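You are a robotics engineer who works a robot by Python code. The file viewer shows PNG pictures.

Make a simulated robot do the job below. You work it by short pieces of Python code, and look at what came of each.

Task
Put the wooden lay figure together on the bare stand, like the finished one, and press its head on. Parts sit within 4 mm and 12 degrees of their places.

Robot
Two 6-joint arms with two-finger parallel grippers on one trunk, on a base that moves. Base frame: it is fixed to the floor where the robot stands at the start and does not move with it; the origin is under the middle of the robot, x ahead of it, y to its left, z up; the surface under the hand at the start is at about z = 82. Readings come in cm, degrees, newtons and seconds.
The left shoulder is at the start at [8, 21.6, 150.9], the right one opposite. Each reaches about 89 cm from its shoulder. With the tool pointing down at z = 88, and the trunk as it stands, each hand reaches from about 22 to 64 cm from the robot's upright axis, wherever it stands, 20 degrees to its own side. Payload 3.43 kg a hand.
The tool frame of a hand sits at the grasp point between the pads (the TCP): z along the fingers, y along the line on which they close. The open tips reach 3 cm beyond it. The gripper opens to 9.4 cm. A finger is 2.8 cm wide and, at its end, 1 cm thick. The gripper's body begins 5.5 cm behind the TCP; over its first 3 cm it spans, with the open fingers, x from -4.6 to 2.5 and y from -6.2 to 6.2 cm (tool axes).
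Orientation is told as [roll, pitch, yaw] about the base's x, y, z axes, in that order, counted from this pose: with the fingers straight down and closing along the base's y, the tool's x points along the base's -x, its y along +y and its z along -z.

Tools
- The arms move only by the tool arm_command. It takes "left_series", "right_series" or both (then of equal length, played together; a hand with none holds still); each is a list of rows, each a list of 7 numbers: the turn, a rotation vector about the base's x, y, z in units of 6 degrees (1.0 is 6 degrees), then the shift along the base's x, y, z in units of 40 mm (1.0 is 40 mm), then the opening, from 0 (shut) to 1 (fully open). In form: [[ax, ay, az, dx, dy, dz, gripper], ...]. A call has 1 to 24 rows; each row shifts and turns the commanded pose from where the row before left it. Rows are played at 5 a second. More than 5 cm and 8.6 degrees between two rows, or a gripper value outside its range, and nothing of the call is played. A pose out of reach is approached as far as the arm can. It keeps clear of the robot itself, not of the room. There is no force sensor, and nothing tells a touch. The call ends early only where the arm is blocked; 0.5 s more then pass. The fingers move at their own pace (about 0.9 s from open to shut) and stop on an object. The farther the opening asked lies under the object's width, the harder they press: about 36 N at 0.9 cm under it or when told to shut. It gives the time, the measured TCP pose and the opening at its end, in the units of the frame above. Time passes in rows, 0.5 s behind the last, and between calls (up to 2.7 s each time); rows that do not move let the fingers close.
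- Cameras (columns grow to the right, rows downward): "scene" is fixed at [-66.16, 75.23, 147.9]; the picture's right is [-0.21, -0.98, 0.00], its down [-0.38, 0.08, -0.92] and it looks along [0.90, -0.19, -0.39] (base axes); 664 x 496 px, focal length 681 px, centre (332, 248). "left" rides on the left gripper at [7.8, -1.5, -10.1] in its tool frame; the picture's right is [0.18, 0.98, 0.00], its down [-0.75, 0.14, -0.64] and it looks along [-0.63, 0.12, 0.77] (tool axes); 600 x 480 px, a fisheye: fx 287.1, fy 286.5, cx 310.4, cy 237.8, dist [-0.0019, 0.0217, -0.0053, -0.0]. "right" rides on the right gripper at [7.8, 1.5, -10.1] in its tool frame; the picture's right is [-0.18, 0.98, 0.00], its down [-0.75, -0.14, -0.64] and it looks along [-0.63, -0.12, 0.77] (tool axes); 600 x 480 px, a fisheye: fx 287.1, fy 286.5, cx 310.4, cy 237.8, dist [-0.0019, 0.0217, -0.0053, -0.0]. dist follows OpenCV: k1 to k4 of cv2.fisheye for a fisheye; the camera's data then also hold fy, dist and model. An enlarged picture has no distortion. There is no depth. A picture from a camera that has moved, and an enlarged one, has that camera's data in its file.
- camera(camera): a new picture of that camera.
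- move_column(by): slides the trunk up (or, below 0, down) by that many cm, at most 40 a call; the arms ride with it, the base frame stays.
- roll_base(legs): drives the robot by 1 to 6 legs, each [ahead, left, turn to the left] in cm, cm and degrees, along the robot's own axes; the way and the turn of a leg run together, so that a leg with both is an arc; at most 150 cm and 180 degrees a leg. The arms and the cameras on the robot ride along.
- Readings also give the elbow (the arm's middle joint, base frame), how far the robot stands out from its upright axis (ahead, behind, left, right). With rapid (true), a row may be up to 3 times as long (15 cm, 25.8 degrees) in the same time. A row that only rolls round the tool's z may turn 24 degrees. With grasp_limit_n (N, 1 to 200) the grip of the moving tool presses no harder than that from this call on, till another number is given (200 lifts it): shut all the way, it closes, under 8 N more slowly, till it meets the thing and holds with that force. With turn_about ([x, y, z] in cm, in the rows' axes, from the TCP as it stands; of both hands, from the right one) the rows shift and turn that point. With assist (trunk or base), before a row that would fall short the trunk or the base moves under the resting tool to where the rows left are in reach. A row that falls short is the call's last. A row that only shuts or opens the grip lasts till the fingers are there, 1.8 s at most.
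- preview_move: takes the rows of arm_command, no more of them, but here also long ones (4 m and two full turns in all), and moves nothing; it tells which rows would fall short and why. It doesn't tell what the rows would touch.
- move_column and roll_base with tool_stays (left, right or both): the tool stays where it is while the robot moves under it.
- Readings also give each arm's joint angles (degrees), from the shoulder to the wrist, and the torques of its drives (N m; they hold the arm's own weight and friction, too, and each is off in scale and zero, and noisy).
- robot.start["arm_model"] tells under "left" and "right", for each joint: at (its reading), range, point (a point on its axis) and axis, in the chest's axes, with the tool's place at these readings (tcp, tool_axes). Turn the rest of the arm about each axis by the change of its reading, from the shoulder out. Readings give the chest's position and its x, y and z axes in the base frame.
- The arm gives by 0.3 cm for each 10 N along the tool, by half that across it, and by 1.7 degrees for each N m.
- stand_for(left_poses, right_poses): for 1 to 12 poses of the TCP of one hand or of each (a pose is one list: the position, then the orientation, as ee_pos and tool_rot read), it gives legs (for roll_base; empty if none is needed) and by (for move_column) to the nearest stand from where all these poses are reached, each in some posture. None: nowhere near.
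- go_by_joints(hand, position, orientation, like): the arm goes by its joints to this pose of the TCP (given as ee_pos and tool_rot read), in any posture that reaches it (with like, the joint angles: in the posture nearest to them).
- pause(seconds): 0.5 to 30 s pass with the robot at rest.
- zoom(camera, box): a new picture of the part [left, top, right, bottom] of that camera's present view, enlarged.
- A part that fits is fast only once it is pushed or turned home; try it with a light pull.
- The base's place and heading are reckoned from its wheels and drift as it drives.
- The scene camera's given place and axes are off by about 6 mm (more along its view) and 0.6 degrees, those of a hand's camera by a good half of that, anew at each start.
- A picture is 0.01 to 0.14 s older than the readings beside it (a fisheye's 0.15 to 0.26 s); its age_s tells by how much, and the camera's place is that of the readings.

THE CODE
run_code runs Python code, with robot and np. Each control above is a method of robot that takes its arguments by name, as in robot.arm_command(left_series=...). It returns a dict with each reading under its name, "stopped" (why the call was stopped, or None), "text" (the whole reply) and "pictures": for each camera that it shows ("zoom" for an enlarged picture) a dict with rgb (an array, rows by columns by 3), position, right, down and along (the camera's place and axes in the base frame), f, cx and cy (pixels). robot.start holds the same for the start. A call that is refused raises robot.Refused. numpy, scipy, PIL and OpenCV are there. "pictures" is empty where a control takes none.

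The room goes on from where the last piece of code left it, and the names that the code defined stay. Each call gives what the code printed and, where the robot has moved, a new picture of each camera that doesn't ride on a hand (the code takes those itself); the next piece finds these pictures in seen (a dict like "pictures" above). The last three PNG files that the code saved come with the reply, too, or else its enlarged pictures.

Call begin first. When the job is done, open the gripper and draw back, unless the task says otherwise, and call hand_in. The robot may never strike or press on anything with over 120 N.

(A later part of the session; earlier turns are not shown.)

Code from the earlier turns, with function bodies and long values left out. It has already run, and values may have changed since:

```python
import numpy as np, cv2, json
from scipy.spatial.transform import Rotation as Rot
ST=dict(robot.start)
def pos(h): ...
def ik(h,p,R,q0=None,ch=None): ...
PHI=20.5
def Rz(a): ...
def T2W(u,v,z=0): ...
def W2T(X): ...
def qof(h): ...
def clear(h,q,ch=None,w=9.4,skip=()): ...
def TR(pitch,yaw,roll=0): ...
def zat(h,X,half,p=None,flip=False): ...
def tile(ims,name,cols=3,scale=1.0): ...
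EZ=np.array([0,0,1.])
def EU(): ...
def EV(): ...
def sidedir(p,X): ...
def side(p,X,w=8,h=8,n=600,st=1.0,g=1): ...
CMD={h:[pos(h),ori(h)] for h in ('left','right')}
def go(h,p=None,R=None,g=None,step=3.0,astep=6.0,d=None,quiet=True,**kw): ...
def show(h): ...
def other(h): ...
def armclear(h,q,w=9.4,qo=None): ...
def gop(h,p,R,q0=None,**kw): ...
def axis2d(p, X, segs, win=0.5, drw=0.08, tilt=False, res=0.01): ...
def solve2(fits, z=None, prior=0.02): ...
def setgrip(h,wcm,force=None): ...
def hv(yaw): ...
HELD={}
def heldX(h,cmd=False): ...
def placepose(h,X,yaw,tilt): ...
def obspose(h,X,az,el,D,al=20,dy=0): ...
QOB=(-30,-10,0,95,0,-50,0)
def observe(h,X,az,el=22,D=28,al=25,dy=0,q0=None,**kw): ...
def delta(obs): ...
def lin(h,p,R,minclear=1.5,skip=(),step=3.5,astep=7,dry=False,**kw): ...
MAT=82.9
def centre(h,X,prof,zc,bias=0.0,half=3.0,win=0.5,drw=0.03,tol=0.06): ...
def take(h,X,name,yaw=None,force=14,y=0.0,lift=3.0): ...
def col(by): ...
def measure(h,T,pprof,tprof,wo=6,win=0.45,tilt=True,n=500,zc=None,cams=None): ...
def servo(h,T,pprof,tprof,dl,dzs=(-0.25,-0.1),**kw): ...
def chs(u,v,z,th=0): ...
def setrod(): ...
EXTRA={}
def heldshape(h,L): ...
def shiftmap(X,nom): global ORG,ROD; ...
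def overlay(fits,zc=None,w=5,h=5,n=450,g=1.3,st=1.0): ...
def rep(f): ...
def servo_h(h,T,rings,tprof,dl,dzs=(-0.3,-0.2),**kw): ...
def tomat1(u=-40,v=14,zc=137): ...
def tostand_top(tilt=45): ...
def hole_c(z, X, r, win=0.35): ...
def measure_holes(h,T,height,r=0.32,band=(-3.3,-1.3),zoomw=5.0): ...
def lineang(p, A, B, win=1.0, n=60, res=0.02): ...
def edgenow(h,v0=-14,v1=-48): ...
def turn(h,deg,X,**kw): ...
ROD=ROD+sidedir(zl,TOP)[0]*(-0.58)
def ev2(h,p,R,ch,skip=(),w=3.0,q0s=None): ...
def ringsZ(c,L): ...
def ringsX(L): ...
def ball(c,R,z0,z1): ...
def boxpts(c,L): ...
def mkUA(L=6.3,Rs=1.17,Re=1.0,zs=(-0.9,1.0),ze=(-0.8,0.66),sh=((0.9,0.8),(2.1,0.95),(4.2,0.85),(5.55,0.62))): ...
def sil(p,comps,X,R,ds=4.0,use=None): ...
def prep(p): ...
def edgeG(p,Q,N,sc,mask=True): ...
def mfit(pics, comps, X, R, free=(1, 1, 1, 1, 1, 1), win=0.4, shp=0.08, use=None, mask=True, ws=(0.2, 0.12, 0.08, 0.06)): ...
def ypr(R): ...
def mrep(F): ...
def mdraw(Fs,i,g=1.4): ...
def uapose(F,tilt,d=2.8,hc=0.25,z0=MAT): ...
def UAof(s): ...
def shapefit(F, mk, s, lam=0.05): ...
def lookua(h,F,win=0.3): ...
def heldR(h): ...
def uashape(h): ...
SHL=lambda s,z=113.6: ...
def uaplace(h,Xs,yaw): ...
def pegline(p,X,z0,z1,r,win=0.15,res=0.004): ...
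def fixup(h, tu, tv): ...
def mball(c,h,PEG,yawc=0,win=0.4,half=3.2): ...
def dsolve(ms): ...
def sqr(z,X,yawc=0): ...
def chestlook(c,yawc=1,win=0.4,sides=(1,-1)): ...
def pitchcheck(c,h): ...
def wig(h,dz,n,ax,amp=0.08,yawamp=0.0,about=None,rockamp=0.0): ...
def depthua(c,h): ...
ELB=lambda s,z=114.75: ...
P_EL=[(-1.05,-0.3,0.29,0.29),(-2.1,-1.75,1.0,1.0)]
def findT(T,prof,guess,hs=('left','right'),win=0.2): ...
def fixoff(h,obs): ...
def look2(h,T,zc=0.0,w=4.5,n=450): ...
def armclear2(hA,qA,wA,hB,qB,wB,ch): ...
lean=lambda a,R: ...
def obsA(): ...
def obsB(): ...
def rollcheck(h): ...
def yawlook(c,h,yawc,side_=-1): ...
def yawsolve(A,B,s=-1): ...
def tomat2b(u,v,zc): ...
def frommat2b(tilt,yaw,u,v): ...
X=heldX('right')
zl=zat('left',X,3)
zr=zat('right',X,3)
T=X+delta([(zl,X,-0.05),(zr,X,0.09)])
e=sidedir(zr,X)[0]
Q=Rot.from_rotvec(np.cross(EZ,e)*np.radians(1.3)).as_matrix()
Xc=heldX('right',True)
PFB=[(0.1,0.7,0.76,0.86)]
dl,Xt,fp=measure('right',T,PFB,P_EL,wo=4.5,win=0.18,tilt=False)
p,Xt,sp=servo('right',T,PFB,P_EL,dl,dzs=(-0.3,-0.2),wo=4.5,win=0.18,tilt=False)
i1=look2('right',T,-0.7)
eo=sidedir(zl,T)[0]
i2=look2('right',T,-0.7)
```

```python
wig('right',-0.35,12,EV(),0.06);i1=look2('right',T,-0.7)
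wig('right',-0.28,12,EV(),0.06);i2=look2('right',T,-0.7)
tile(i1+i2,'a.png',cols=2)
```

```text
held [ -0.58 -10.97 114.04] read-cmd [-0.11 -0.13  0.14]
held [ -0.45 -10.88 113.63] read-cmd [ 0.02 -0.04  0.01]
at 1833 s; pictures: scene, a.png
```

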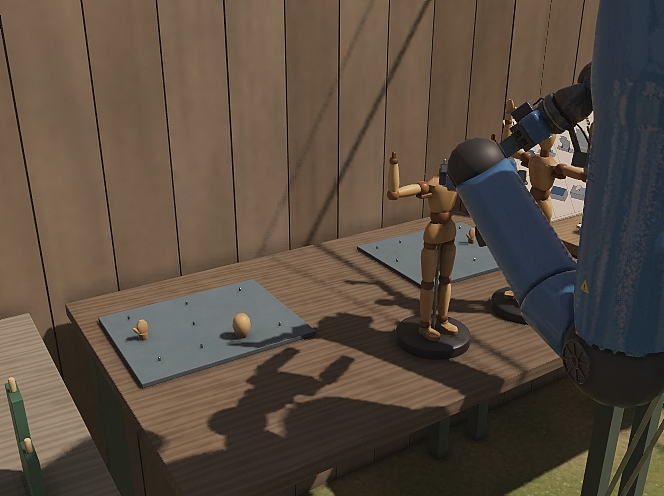

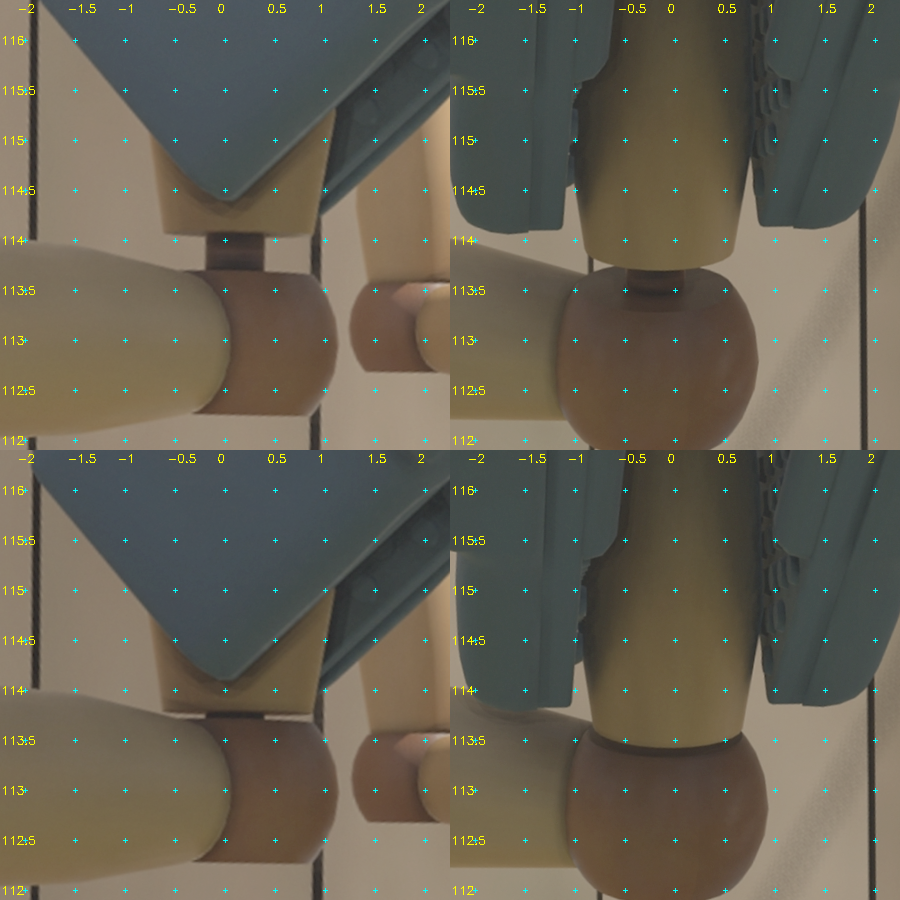

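```python
Xa=heldX('right',True).copy()
setgrip('right',2.6);go('right',d=EZ*0.4,step=0.2,blend=0);setgrip('right',4.6);HELD['right']=None
go('right',d=EZ*0.8,step=0.4,blend=0)
turn('right',-22,Xa,astep=4)
lin('right',CMD['right'][0]-hv(4)*4.5,CMD['right'][1],step=1.2)
EXTRA['faR']=((0,-10.9,114),(0,-10.9,119.3),0.95);setrod()
X=T+EZ*1.7
tile([side(zat(c,X,5.2),X,9,9,540,g=1.5) for c in ('left','right')]+[side(zat('right',T+EZ*4.7,1.5),T+EZ*4.7,2.5,2.5,540,g=1.6,st=0.5)],'a.png')
```

```text
at 1842 s; pictures: scene, a.png
```

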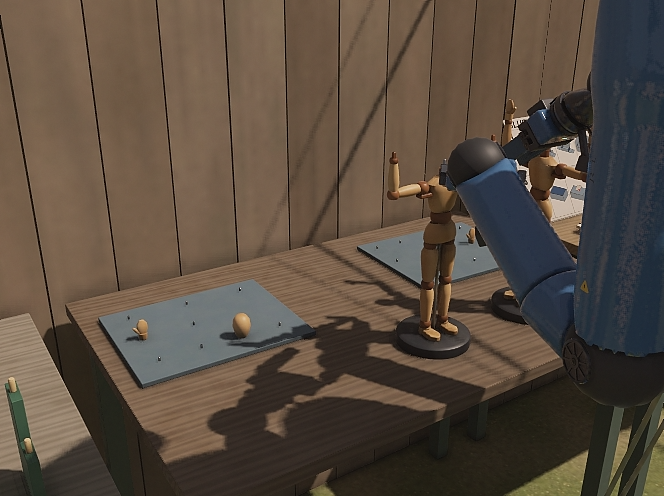

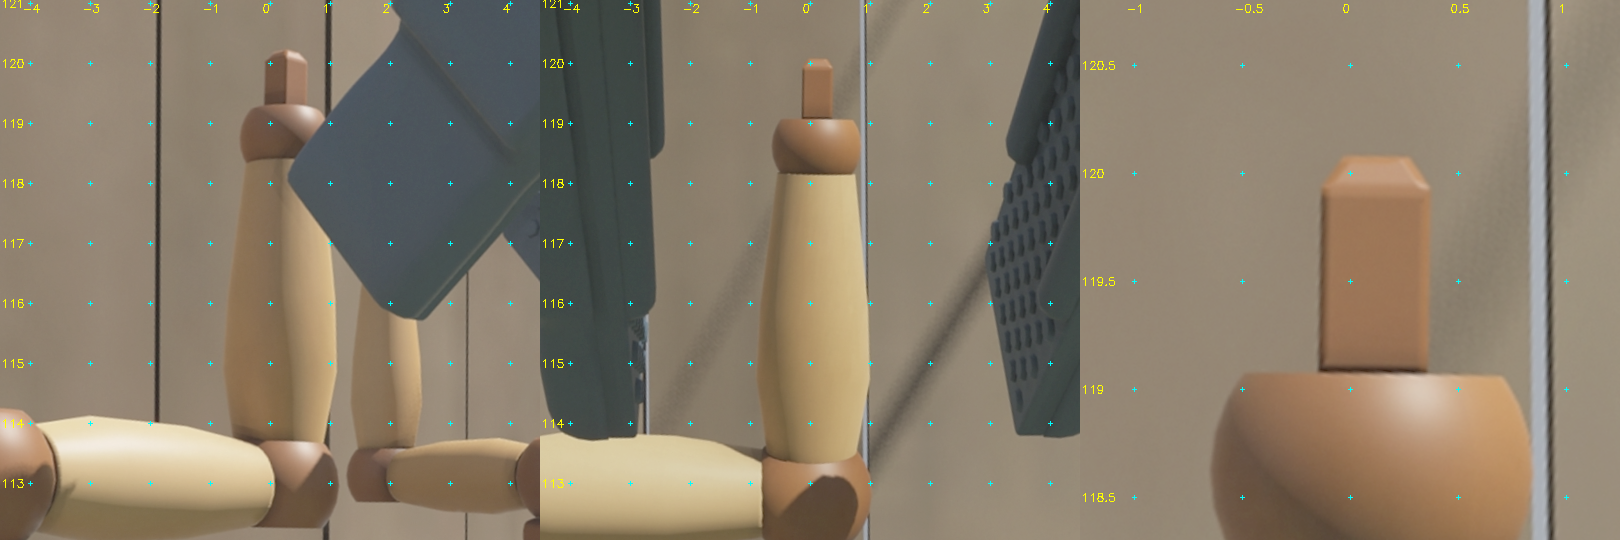

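```python
WR=lambda s,z=120.1:ROD*[1,1,0]+EV()*11.0*s+EZ*z
def cpose(X,yw,tl,hc=0.35,dc=0.25):
    R=TR(tl,yw);C=np.array(X)-hv(yw)*dc+EZ*hc;tip=C+1.4*(np.cos(np.radians(tl))*hv(yw)+np.sin(np.radians(tl))*EZ);return tip-3*R[:,2],R
print('pick hand2')
for st in ((-37,-27,124),(-37,-27,130)):
    for tl in (35,40,45): print(st,tl,ev2('right',*cpose(T2W(30.4,-37.6,MAT),90,tl),chs(*st),skip=('hand2','table')))
print('place -v')
for st in ((-64,2,150.4),(-68,2,150.4),(-71,2,150.4),(-68,-5,150.4)):
    for tl in (35,40,45): print(st,tl,[ev2('right',*cpose(WR(-1,z),90,tl),chs(*st),skip=('faR',),w=1.6) for z in (119.1,121.6)])
print('pick hand1')
for st in ((-40,14,137),(-40,22,137),(-40,14,130)):
    for tl in (35,45): print(st,tl,ev2('left',*cpose(T2W(27.3,47.1,MAT),90,tl),chs(*st),skip=('hand1','table')))
print('place +v')
for st in ((-58,8,150.4),(-63,8,150.4),(-68,8,150.4)):
    for tl in (40,45,50): print(st,tl,[ev2('left',*cpose(WR(1,z),-90,tl),chs(*st),skip=('faL',),w=1.6) for z in (119.1,121.6)])
```

```text
pick hand2
(-37, -27, 124) 35 ([2, 43, 0, 59, 36, -101, -84], (5.6, 'poster/fore'))
(-37, -27, 124) 40 ([3, 43, 0, 57, 41, -100, -86], (4.4, 'poster/fore'))
(-37, -27, 124) 45 ([5, 44, 0, 54, 45, -99, -88], (3.4, 'poster/fore'))
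(-37, -27, 130) 35 ([2, 43, 0, 48, 35, -92, -90], (5.6, 'poster/fore'))
(-37, -27, 130) 40 ([3, 44, 0, 45, 40, -91, -93], (4.4, 'poster/fore'))
(-37, -27, 130) 45 ([5, 45, 0, 41, 45, -90, -96], (3.4, 'poster/fore'))
place -v
(-64, 2, 150.4) 35 [None, None]
(-64, 2, 150.4) 40 [None, None]
(-64, 2, 150.4) 45 [([7, 41, 0, 78, 50, -115, -74], (0.8, 'figh1/elbow')), None]
(-68, 2, 150.4) 35 [([4, 48, 0, 67, 38, -113, -77], (3.3, 'figh1/elbow')), None]
(-68, 2, 150.4) 40 [([5, 48, 0, 66, 43, -111, -78], (2.4, 'fighead/cam')), ([5, 49, 0, 68, 44, -114, -75], (3.8, 'figh1/elbow'))]
(-68, 2, 150.4) 45 [([7, 47, 0, 64, 48, -110, -79], (1.4, 'fighead/cam')), ([7, 49, 0, 66, 49, -112, -76], (3.5, 'figh1/elbow'))]
(-71, 2, 150.4) 35 [([4, 54, 0, 55, 37, -108, -81], (3.5, 'fighead/cam')), ([4, 56, 0, 57, 38, -111, -79], (6.0, 'fighead/cam'))]
(-71, 2, 150.4) 40 [([5, 54, 0, 54, 42, -107, -82], (2.4, 'fighead/cam')), ([5, 55, 0, 56, 43, -109, -80], (4.8, 'fighead/cam'))]
(-71, 2, 150.4) 45 [([7, 54, 0, 52, 47, -106, -83], (1.4, 'fighead/cam')), ([7, 55, 0, 54, 48, -108, -81], (3.7, 'fighead/cam'))]
(-68, -5, 150.4) 35 [([-3, 48, 0, 68, 37, -109, -72], (3.4, 'figh1/elbow')), ([-3, 50, 0, 69, 38, -112, -70], (4.1, 'figh1/elbow'))]
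(-68, -5, 150.4) 40 [([-1, 47, 0, 67, 42, -108, -73], (2.4, 'fighead/cam')), ([-1, 49, 0, 69, 43, -110, -71], (3.9, 'figh1/elbow'))]
(-68, -5, 150.4) 45 [([0, 47, 0, 66, 47, -106, -74], (1.4, 'fighead/cam')), ([0, 48, 0, 68, 48, -108, -71], (3.7, 'fighead/cam'))]
pick hand1
(-40, 14, 137) 35 ([-1, 51, 0, 20, -36, -75, 102], (7.2, 'head/cam'))
(-40, 14, 137) 45 None
(-40, 22, 137) 35 None
(-40, 22, 137) 45 None
(-40, 14, 130) 35 ([-1, 43, 0, 48, -35, -92, 90], (7.2, 'head/cam'))
(-40, 14, 130) 45 ([-4, 45, 0, 41, -45, -90, 96], (6.4, 'head/cam'))
place +v
(-58, 8, 150.4) 40 [None, None]
(-58, 8, 150.4) 45 [([-3, 31, 0, 95, 50, -113, -61], (5.0, 'elL/finger')), ([-3, 33, 0, 97, 51, -115, -58], (7.5, 'elL/finger'))]
(-58, 8, 150.4) 50 [([-1, 30, 0, 94, 55, -110, -62], (5.0, 'elL/finger')), ([-1, 32, 0, 96, 56, -112, -59], (7.5, 'elL/finger'))]
(-63, 8, 150.4) 40 [([-4, 39, 0, 82, 43, -111, -65], (5.0, 'elL/finger')), ([-4, 41, 0, 84, 44, -114, -63], (7.5, 'elL/finger'))]
(-63, 8, 150.4) 45 [([-3, 38, 0, 82, 48, -109, -66], (5.0, 'elL/finger')), ([-3, 40, 0, 83, 49, -111, -63], (7.5, 'elL/finger'))]
(-63, 8, 150.4) 50 [([-1, 37, 0, 81, 53, -107, -67], (5.0, 'elL/finger')), ([-1, 39, 0, 83, 54, -109, -64], (7.5, 'elL/finger'))]
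(-68, 8, 150.4) 40 [([-4, 48, 0, 66, 42, -106, -71], (5.0, 'elL/finger')), ([-4, 49, 0, 68, 42, -108, -69], (7.5, 'elL/finger'))]
(-68, 8, 150.4) 45 [([-2, 47, 0, 66, 47, -104, -72], (5.0, 'elL/finger')), ([-2, 48, 0, 68, 47, -106, -70], (7.5, 'elL/finger'))]
(-68, 8, 150.4) 50 [([-1, 46, 0, 65, 52, -102, -73], (5.0, 'elL/finger')), ([-1, 47, 0, 67, 52, -104, -70], (7.5, 'elL/finger'))]
at 1842 s; pictures: none, as the robot has not moved
```

```python
for st in ((-69,-2,150.4),(-69,4,150.4)):
    ch=chs(*st);q,e=ik('right',*cpose(WR(-1,119.1),90,38),(0,50,0,60,40,-108,-75),ch);print(st,np.round(q),clear('right',q,ch,w=1.6,skip=('faR',)))
    for az in (-5,-15,-25):
        po,Ro=obspose('left',WR(-1),az,-14,26,30);qo,eo=ik('left',po,Ro,(-43,5,0,99,-44,-53,46),ch);print('  ',az,np.round(qo),round(eo,2),clear('left',qo,ch),armclear2('left',qo,9.4,'right',q,2,ch))
lin('left',T2W(-20,16,108),TR(50,-30));lin('left',T2W(-18,24,105),TR(35,-25))
lin('right',T2W(-13,-8,115),TR(48,5));lin('right',T2W(-22,-8,107),TR(42,20))
tomat2b(-37,-27,128)
Xh=T2W(30.4,-37.6,MAT);zs=[]
for yw,tl in ((0,45),(45,45),(90,38)):
    R=TR(tl,yw);lin('right',Xh+EZ*3.5-R[:,2]*6,R);zs.append(zat('right',Xh+EZ*2,4.0))
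fs=[axis2d(z,Xh,[(0.3,1.1,0.8,0.8)],win=1.6,drw=0.04) for z in zs];Xh=solve2(fs);print(W2T(Xh),[(round(f['dc'],2),round(f['dr'],2),round(f['s'],2)) for f in fs])
tile([side(z,Xh+EZ*2,5.5,5.5,600,g=1.4,st=0.5) for z in zs],'a.png')
```

```text
(-69, -2, 150.4) [   1.   50.    0.   64.   41. -109.  -76.] (2.8, 'fighead/cam')
   -5 [-43.   6.   0. 108. -47. -54.  44.] 0.0 (6.8, 'figh1/finger') (5.6, 'body/elbow')
   -15 [-35.   2.   0. 112. -28. -45.  26.] 0.0 (7.4, 'chestB/finger') (8.8, 'finger/finger')
   -25 [-26.   1.   0. 114.  -1. -41.   1.] 0.0 (5.9, 'chestB/finger') (8.8, 'finger/finger')
(-69, 4, 150.4) [   7.   50.    0.   62.   41. -111.  -81.] (2.8, 'fighead/cam')
   -5 [-49.  13.   0.  99. -53. -57.  50.] 0.0 (6.8, 'figh1/finger') (3.8, 'body/elbow')
   -15 [-42.   8.   0. 105. -37. -47.  35.] 0.0 (7.4, 'chestB/finger') (7.1, 'body/elbow')
   -25 [-34.   6.   0. 108. -13. -41.  13.] 0.0 (5.9, 'chestB/finger') (8.8, 'finger/finger')
drive [[-4.7, -0.0, 0.0]] (13.6, 'figarms/body')
base at [-63.69   1.9  150.43] 20.578845238317072
drive [[0.1, -28.9, 0.0]] (16.9, 'figarms/body')
base at [-62.85 -27.25 150.47] 20.138275787443597
drive [[25.8, 0.1, 0.0]] (13.5, 'poster/finger')
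base at [-37.62 -27.18 150.44] 20.25428657172383
chest z 127.9
[ 30.13 -38.24  82.9 ] [(0.69, 0.0, 0.31), (0.28, 0.02, 0.24), (-0.18, 0.02, 0.27)]
at 1884 s; pictures: scene, a.png
```

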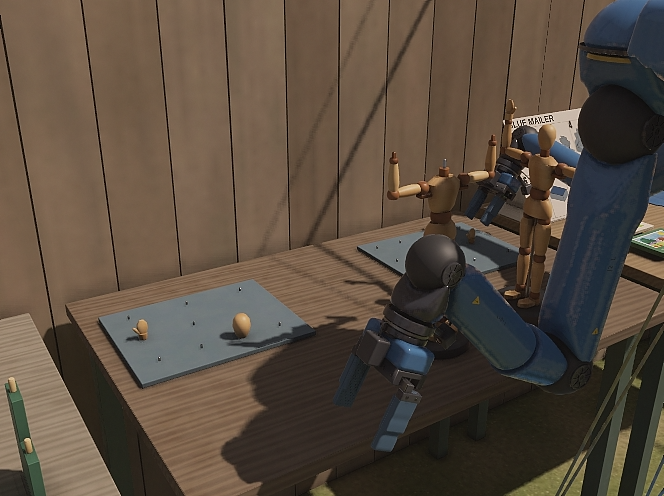

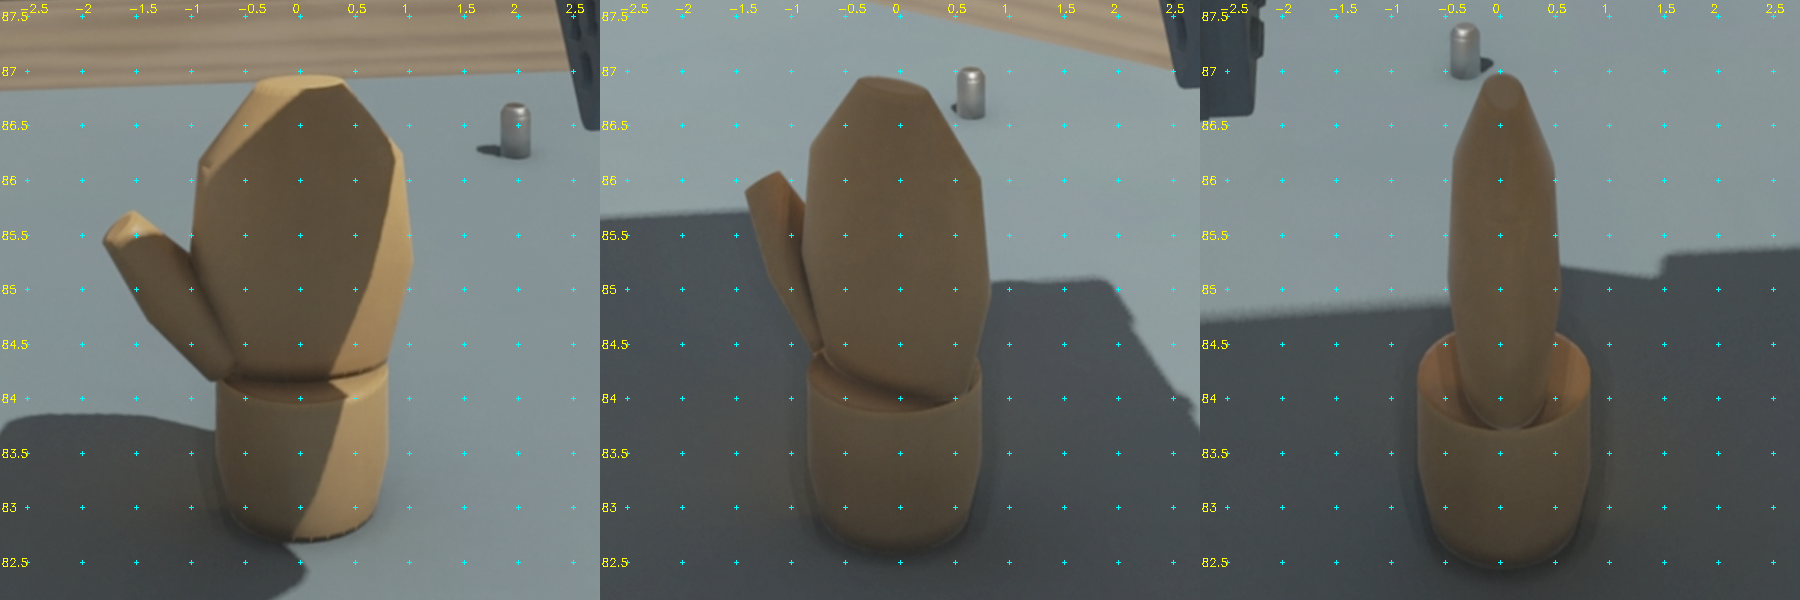

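```python
shiftmap(Xh,(30.4,-37.6))
P_HD=[(0.55,1.25,0.79,0.79)]
def approach2(h,X,name,prof,zc,yw,tl,hc,dc,opening,half=3.2,tol=0.08):
    setgrip(h,opening);p,R=cpose(X,yw,tl,hc,dc)
    lin(h,p-R[:,2]*3+EZ*0.7,R,skip=(name,),minclear=1.0)
    f,X,y=centre(h,X,prof,zc,0,half,win=0.4);p,R=cpose(X,yw,tl,hc,dc)
    lin(h,p,R,minclear=0.5,skip=(name,'table'),step=1.0)
    for k in range(5):
        f,X,y=centre(h,X,prof,zc,0,half,win=0.4);print('y',round(y,3),'s',round(f['s'],2),'dr',round(f['dr'],2))
        if abs(y)<tol or k==4: break
        go(h,d=R[:,1]*y*0.5,blend=0)
    print('z error',round((pos(h)-p)[2],2));return X,f
Xh,f=approach2('right',Xh,'hand2',P_HD,1.5,90,38,0.3,0.2,3.8)
tile([overlay([f],MAT+1.8,6,6,600,g=1.6,st=0.5)],'a.png');show('right')
```

```text
map shifted [-0.27 -0.64  0.  ]
y -0.095 s 0.19 dr 0.0
y -0.094 s 0.19 dr 0.0
y 0.056 s 0.17 dr 0.0
z error -0.02
right T [ 30.42 -38.53  86.41] rpy [-0.4, -37.9, 90.6] w 3.76 j [2.7, 43.9, 0.0, 49.3, 38.0, -94.3, -90.8]
at 1890 s; pictures: scene, a.png
```

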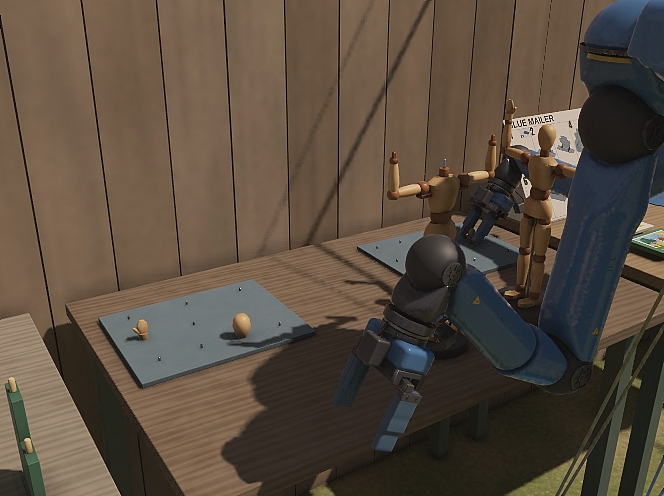

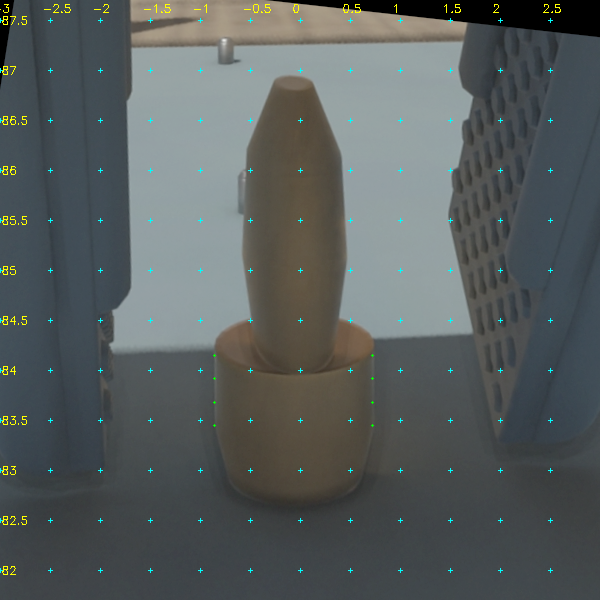

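```python
take('right',Xh,'hand2',yaw=90,force=16,lift=5)
heldshape('right',[(0.7,0.9),(2.4,1.1)])
X=heldX('right');z=zat('right',X+EZ*1.8,3.2)
tile([side(z,X+EZ*1.8,6,6,600,g=1.6,st=0.5)],'a.png')
lin('right',pos('right')+EZ*4,TR(35,50))
frommat2b(35,45,-69,-2)
gop('left',T2W(-28,16,106),TR(45,-20),QOB)
T=WR(-1)
def obsW(): observe('left',T+EZ*0.8,-10,-13,26,30,q0=(-39,4,0,110,-38,-49,35))
obsW();zA=zat('left',T,5)
observe('left',T+EZ*0.8,-50,-13,30,30,q0=(-5,10,0,99,53,-55,-54));zB=zat('left',T,5)
tile([side(zA,T,8,8,600,g=1.4),side(zB,T,8,8,600,g=1.4)],'b.png')
```

```text
width 1.51
width 1.51 off [1.41 0.05 3.34]
chest z 150.66
drive [[-26.8, -0.1, 0.0]] (13.7, 'poster/finger')
base at [-64.37 -26.29 150.5 ] 20.011498878105744
drive [[-0.2, 24.3, 0.0]] (19.1, 'figarms/body')
base at [-64.23  -1.32 150.66] 20.248911291664125
drive [[-4.7, -0.5, 0.0]] (19.3, 'figh1/body')
base at [-69.77  -2.29 150.58] 20.359554266194287
at 1933 s; pictures: scene, a.png, b.png
```

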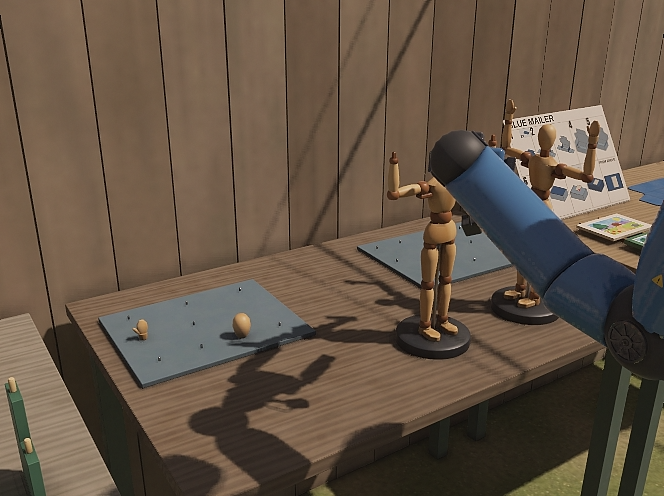

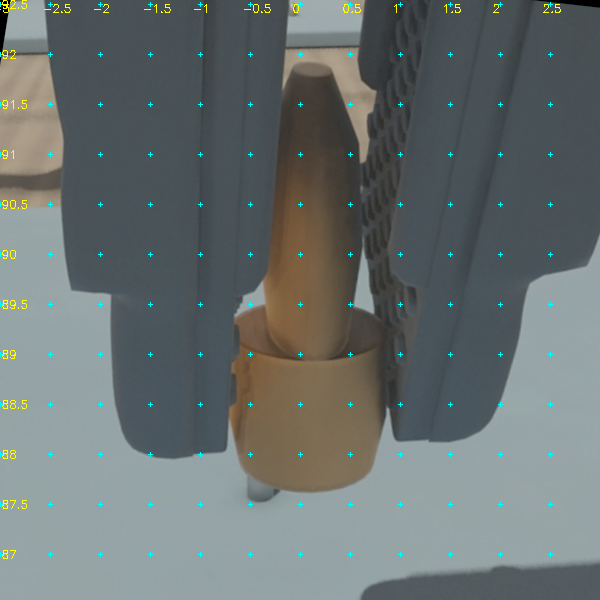

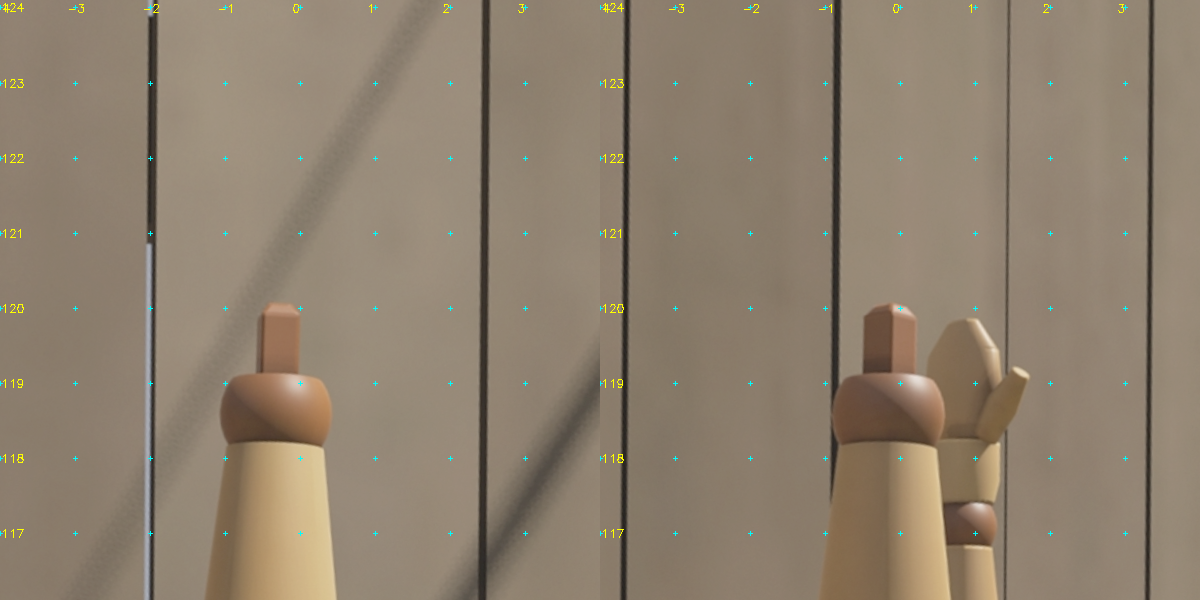

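```python
T=T+delta([(zA,T,-0.30),(zB,T,-0.14)]);T[2]=120.03;shiftmap(T,(-0.45,-10.98))
lin('left',T2W(-22,10,114),TR(65,-30))
def drypath(h,Ws,skip=()):
    q=qof(h);p0,R0_=CMD[h];out=[]
    for p,R in Ws:
        rv=Rot.from_matrix(R@R0_.T).as_rotvec();c=(99,'');n=max(3,int(np.linalg.norm(p-p0)/1.5),int(np.degrees(np.linalg.norm(rv))/5))
        for s in np.linspace(0,1,n+1)[1:]:
            q,e=ik(h,p0+(p-p0)*s,Rot.from_rotvec(rv*s).as_matrix()@R0_,q)
            if e>0.05: c=min(c,(-9,'unreach %.2f'%s))
            c=min(c,clear(h,q,w=ST[h+'_gripper_width'],skip=skip),armclear(h,q,ST[h+'_gripper_width']))
        print(c,np.round(q));p0,R0_=p,R
Ws=[(T2W(-20,-8,116),TR(50,10)),placepose('right',T+EZ*3.2-EU()*5+EV()*1.5,10,48),placepose('right',T+EZ*3.5-EU()*0.5+EV()*0.5,40,42),placepose('right',T+EZ*3.5+EU()*1.0,70,38),placepose('right',T+EZ*3.0+EU()*1.0,90,38),placepose('right',T+EZ*1.6,90,38)]
drypath('right',Ws)
```

```text
map shifted [-0.03  0.4   0.  ]
(8.5, 'arm:body/finger') [-28.  -5.   0. 129. -14. -76.  15.]
(5.2, 'faR/held') [-17.  23.   0. 117.  -5. -91.   4.]
(3.1, 'faR/held') [ -5.  34.   0. 100.  23. -97. -25.]
(3.1, 'faR/held') [  -1.   46.    0.   78.   37. -106.  -53.]
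(2.7, 'faR/held') [   0.   54.    0.   62.   41. -110.  -74.]
(1.2, 'faR/held') [   0.   51.    0.   65.   41. -110.  -74.]
at 1935 s; pictures: scene
```

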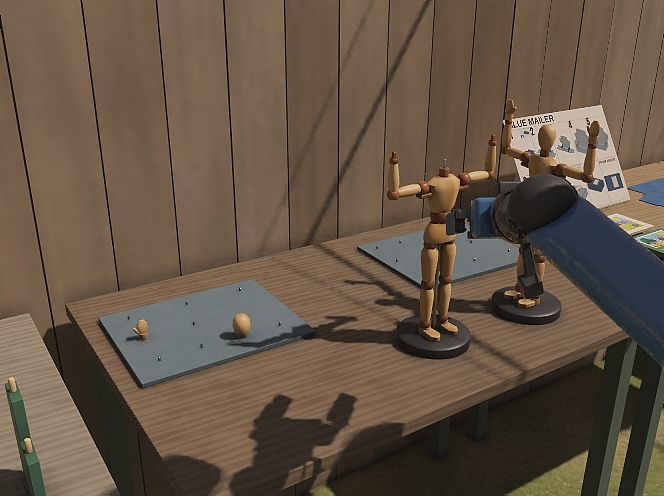

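```python
for W in Ws[:-1]: lin('right',*W,step=2.5,astep=5)
lin('right',*Ws[-1],minclear=1.0,step=1.0,blend=0)
obsW()
X=heldX('right')
zl=zat('left',X+EZ*0.8,3.8);zr=zat('right',X+EZ*0.8,4)
tile([side(zl,X+EZ*0.8,5,7,770,g=1.5,st=0.5),side(zr,X+EZ*0.8,5,7,770,g=1.5,st=0.5)],'a.png');print(W2T(X),W2T(T))
```

```text
[ -0.38 -11.04 121.59] [ -0.45 -10.98 120.03]
at 1952 s; pictures: scene, a.png
```

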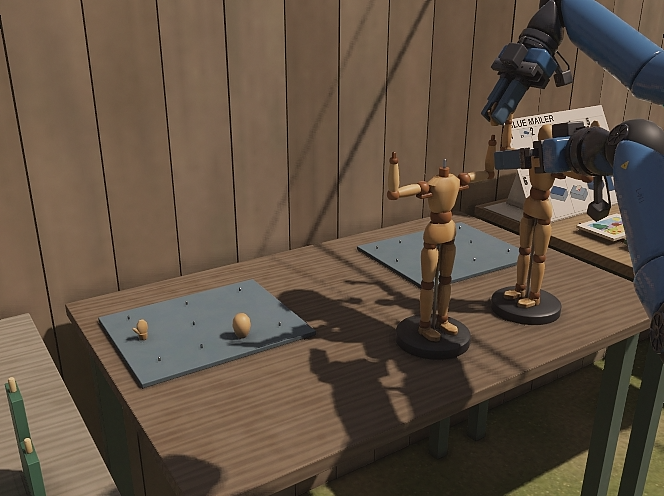

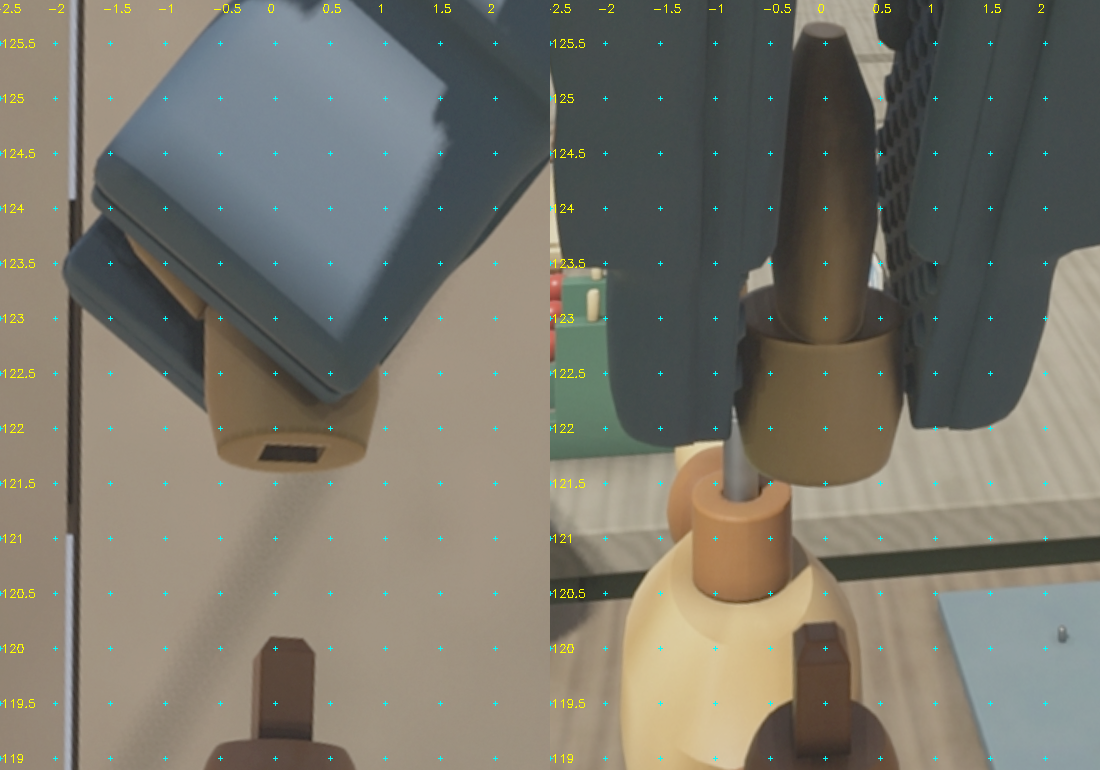

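```python
def measw(h,T,win=0.2,wo=3.5,n=560):
    X=heldX(h);ims=[];obs=[];zc=T[2]+0.2
    for c in (other(h),h):
        z=zat(c,T+EZ*0.2,wo*0.62);r=sqr(z,T,1)*0.245/0.343
        a=axis2d(z,X,[(0.08,0.5,0.68,0.78)],win=win,drw=0.03);b=axis2d(z,T,[(-0.8,-0.25,r,r),(-1.6,-1.3,0.73,0.73)],win=win,drw=0.02)
        s=(X-T)@a['e']+a['dc'];print(c,'part %.2f (s %.2f dr %.2f) peg %.2f (s %.2f) diff %.2f'%(s,a['s'],a['dr'],b['dc'],b['s'],s-b['dc']))
        obs.append((z,T,s-b['dc']));ims.append(overlay([b,a],zc,wo,wo,n,g=1.6,st=0.5))
    dl=delta(obs);print('delta uv',(Rz(-PHI)@dl)[:2],'read-cmd',Rz(-PHI)@(pos(h)-CMD[h][0]),'gap',round(X[2]-T[2],2));return dl,ims
fixoff('right',[(zl,X,0.155),(zr,X,-0.05)]);HELD['right']['off']=HELD['right']['off']+CMD['right'][1].T@EZ*0.17
T=X+delta([(zl,X,0.08),(zr,X,-0.02)]);T[2]=120.08
Q=Rot.from_rotvec(np.radians(1.1)*EU()).as_matrix();Xc=heldX('right',True)
dl=(heldX('right')-T)*[1,1,0]
go('right',Xc+Q@(CMD['right'][0]-Xc)-dl-EZ*0.9,Q@CMD['right'][1],step=0.3,blend=0)
dl,i1=measw('right',T)
go('right',d=-dl*0.8-EZ*0.3,step=0.15,blend=0)
dl,i2=measw('right',T);tile(i1+i2,'a.png',cols=2)
```

```text
left part -0.07 (s 0.25 dr 0.01) peg -0.06 (s 0.28) diff -0.01
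right part 0.08 (s 0.25 dr -0.01) peg 0.02 (s 0.23) diff 0.06
delta uv [ 0.06 -0.  ] read-cmd [0.17 0.01 0.02] gap 0.84
left part -0.04 (s 0.26 dr 0.00) peg -0.04 (s 0.27) diff -0.00
right part 0.10 (s 0.29 dr -0.01) peg 0.19 (s 0.28) diff -0.09
delta uv [-0.09  0.02] read-cmd [ 0.07 -0.   -0.1 ] gap 0.42
at 1955 s; pictures: scene, a.png
```

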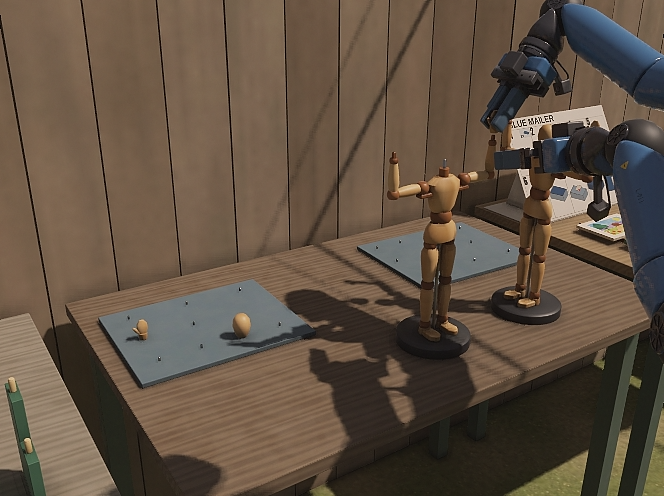

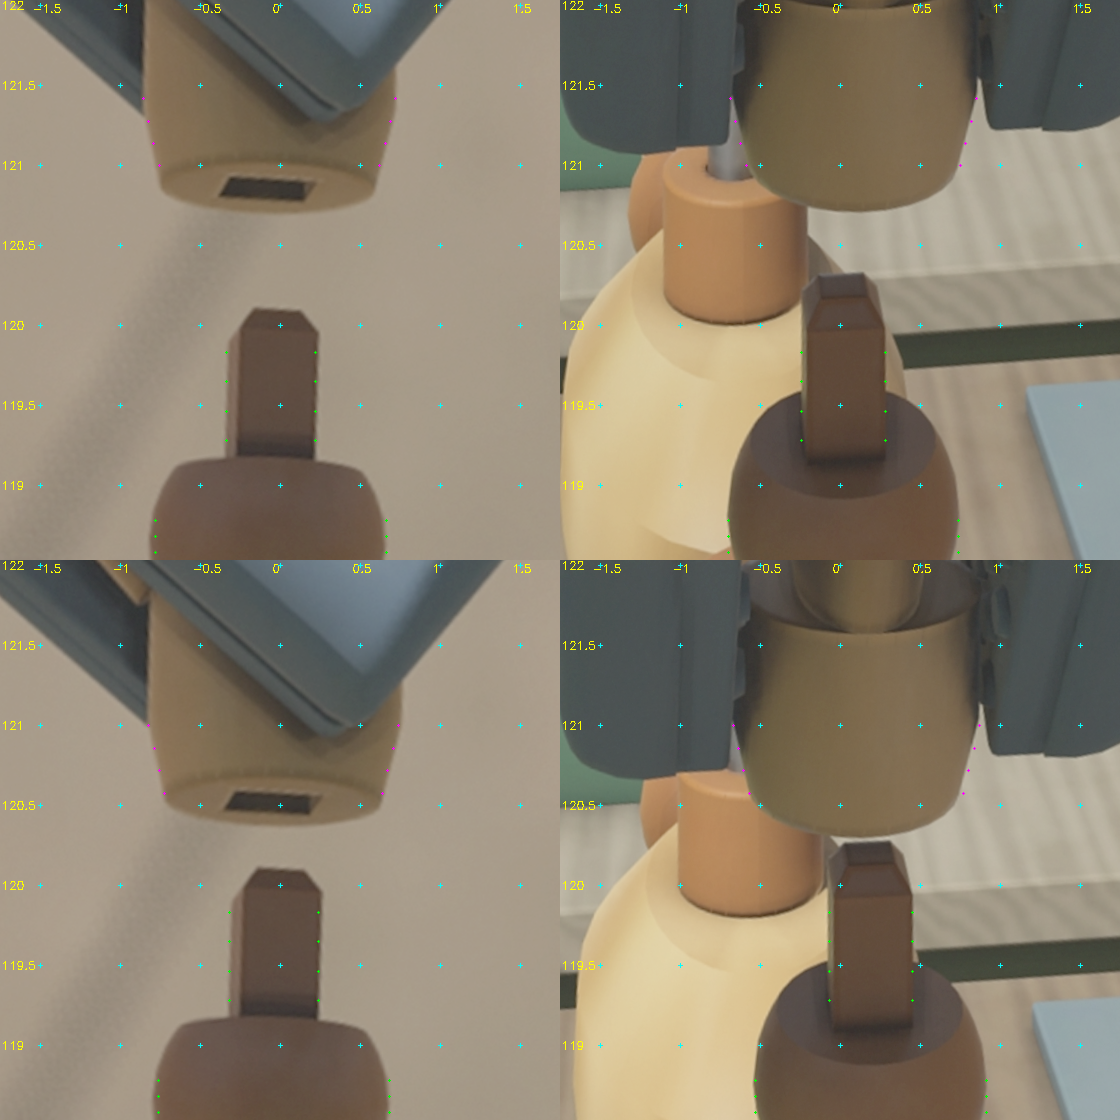

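```python
go('right',d=Rz(PHI)@np.array([0.04,-0.02,-0.3]),step=0.15,blend=0)
dl,i2=measw('right',T);tile(i2,'a.png',cols=2)
```

```text
left part 0.06 (s 0.26 dr 0.00) peg -0.05 (s 0.28) diff 0.11
right part 0.01 (s 0.23 dr 0.02) peg 0.10 (s 0.30) diff -0.09
delta uv [-0.1  -0.09] read-cmd [-0.    0.06 -0.11] gap 0.11
at 1956 s; pictures: scene, a.png
```

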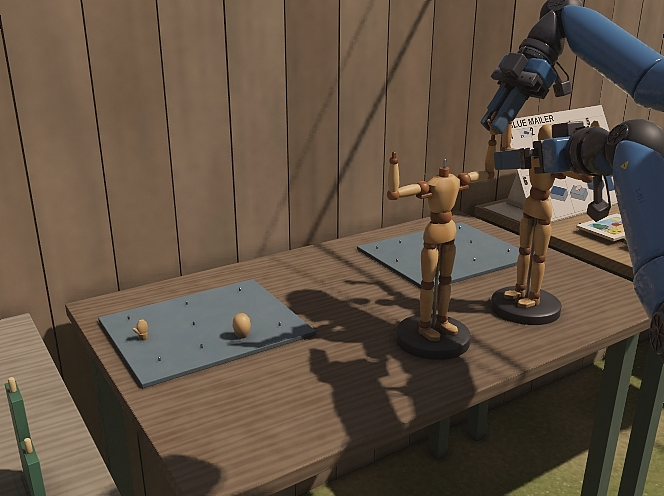

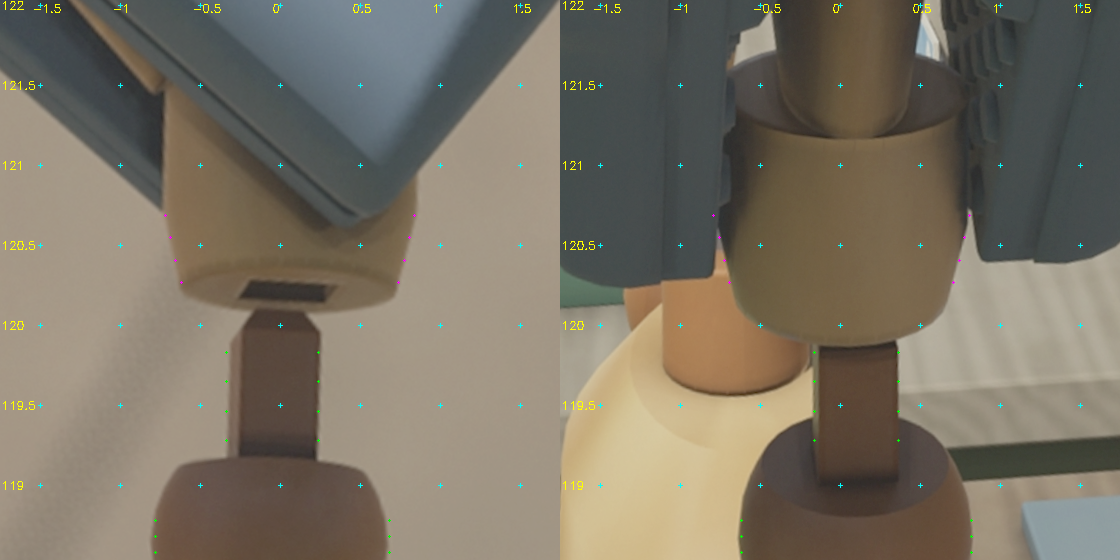

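```python
for k in range(4):
    go('right',d=-dl*0.7,blend=0);dl,i1=measw('right',T)
    if np.abs(Rz(-PHI)@dl).max()<0.065: break
else: raise RuntimeError('not aligned')
go('right',d=-dl*0.4-EZ*0.25,step=0.13,blend=0)
wig('right',-0.2,8,EV(),0.05,yawamp=1.5);i2=look2('right',T,-0.5,3.5,560)
tile(i1+i2,'a.png',cols=2)
```

```text
left part -0.04 (s 0.25 dr 0.01) peg -0.05 (s 0.28) diff 0.01
right part 0.22 (s 0.24 dr 0.01) peg 0.20 (s 0.18) diff 0.02
delta uv [ 0.02 -0.01] read-cmd [ 0.15 -0.03 -0.06] gap 0.16
held [ -0.41 -10.88 119.73] read-cmd [ 0.02  0.12 -0.12]
at 1960 s; pictures: scene, a.png
```

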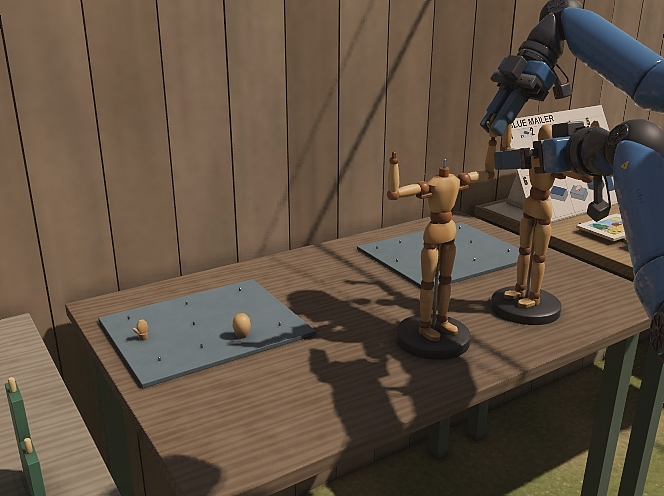

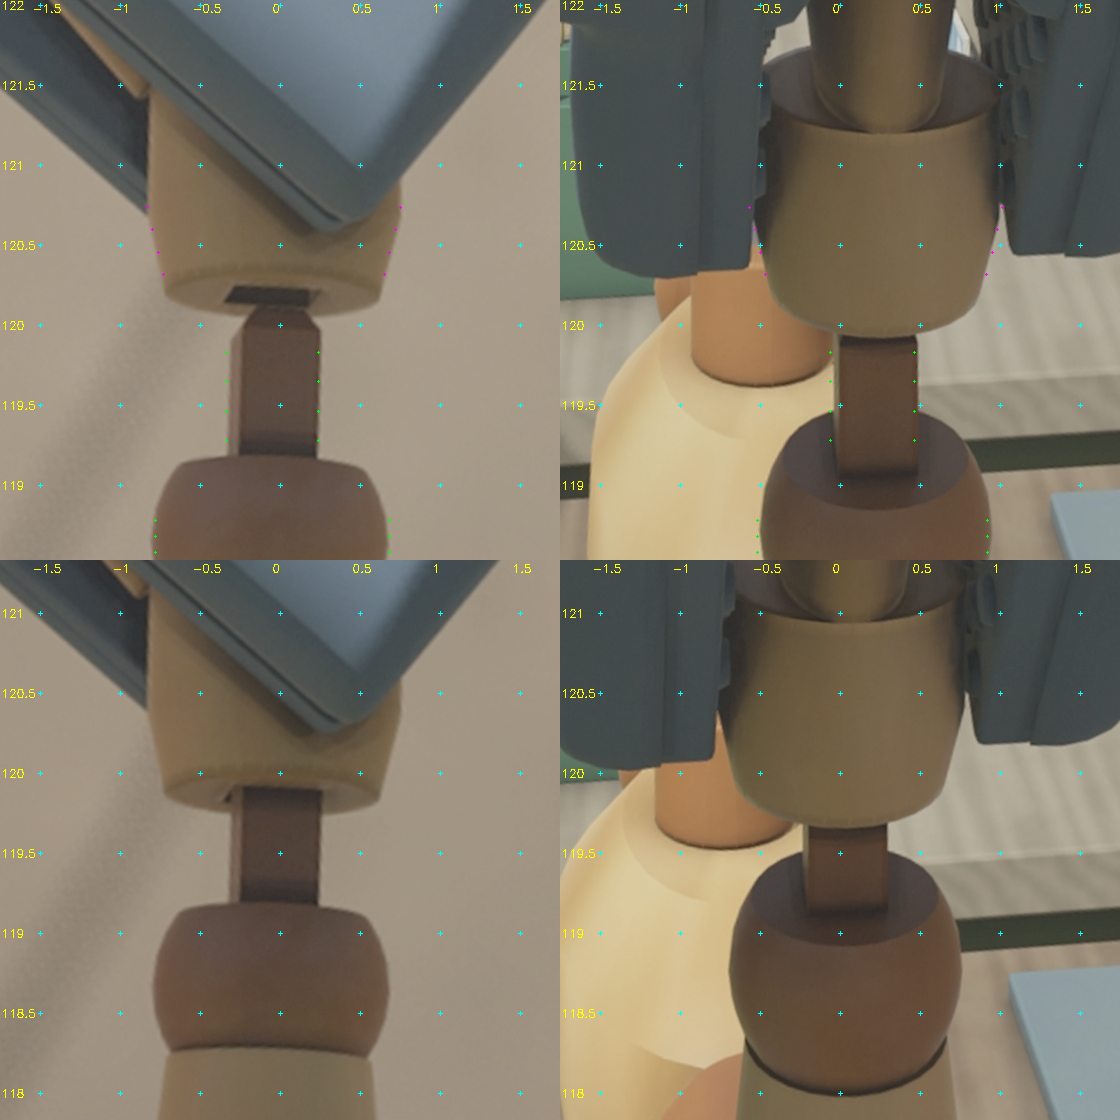

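```python
wig('right',-0.38,8,EV(),0.05,yawamp=1.0);i1=look2('right',T,-0.5,3.5,450)
wig('right',-0.3,8,EV(),0.05,yawamp=1.0);i2=look2('right',T,-0.5,3.5,450)
tile(i1+i2,'a.png',cols=2)
```

```text
held [ -0.51 -10.93 119.52] read-cmd [-0.09  0.08  0.05]
held [ -0.53 -10.96 119.11] read-cmd [-0.1   0.04 -0.06]
at 1965 s; pictures: scene, a.png
```

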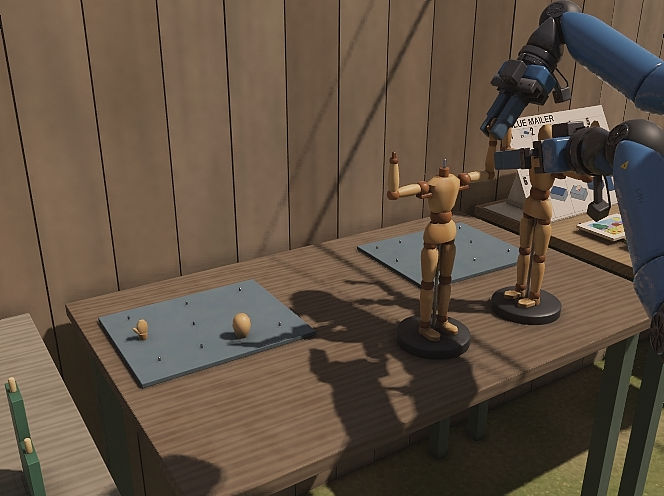

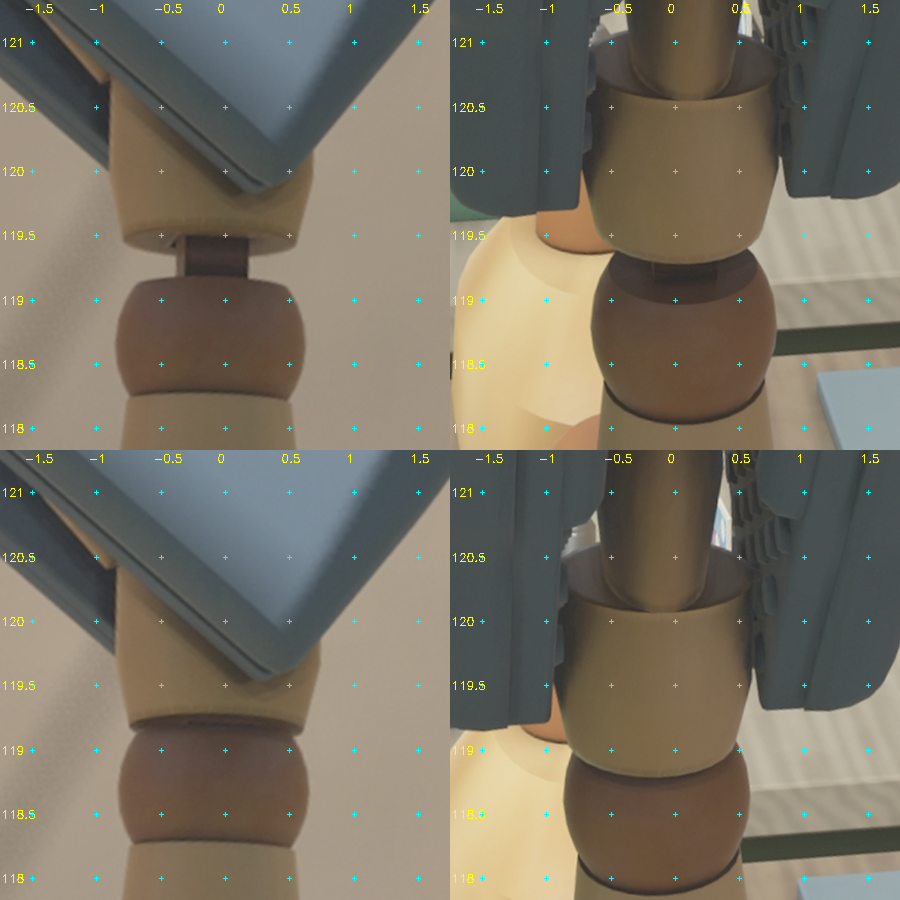

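```python
go('right',d=-EZ*0.06,blend=0)
HO=dict(HELD['right']);setgrip('right',2.3);setgrip('right',5.0);HELD['right']=None
lin('right',CMD['right'][0]+EZ*5.0+EU()*0.6,CMD['right'][1],skip=('faR',),step=1.2)
EXTRA['hdR']=((0,-10.95,119.8),(0,-10.95,122.2),1.05);EXTRA['thR']=((0,-10.2,120.5),(0,-9.3,121.7),0.35);setrod()
X=T+EZ*0.5
tile([side(zat(c,X,4),X,7,7,560,g=1.5,st=0.5) for c in ('left','right')],'a.png')
pp=lambda X,yw,tl:(np.array(X)-TR(tl,yw)@HO['off'],TR(tl,yw))
Ws=[pp(T+EZ*4.2+EU()*1.0,70,38),pp(T+EZ*4.2-EU()*0.5+EV()*0.5,40,42),pp(T+EZ*4.0-EU()*6+EV()*1.5,10,48),(T2W(-20,-8,116),TR(50,10))]
lin('left',T2W(-24,12,113),TR(62,-25))
drypath('right',Ws)
```

```text
(2.0, 'hdR/finger') [  -0.   47.    0.   78.   37. -106.  -53.]
(2.2, 'hdR/finger') [ -5.  35.   0.  99.  23. -98. -25.]
(2.1, 'hdR/finger') [-17.  22.   0. 119.  -5. -93.   4.]
(4.9, 'hdR/finger') [-28.  -5.   0. 129. -14. -76.  15.]
at 1973 s; pictures: scene, a.png
```

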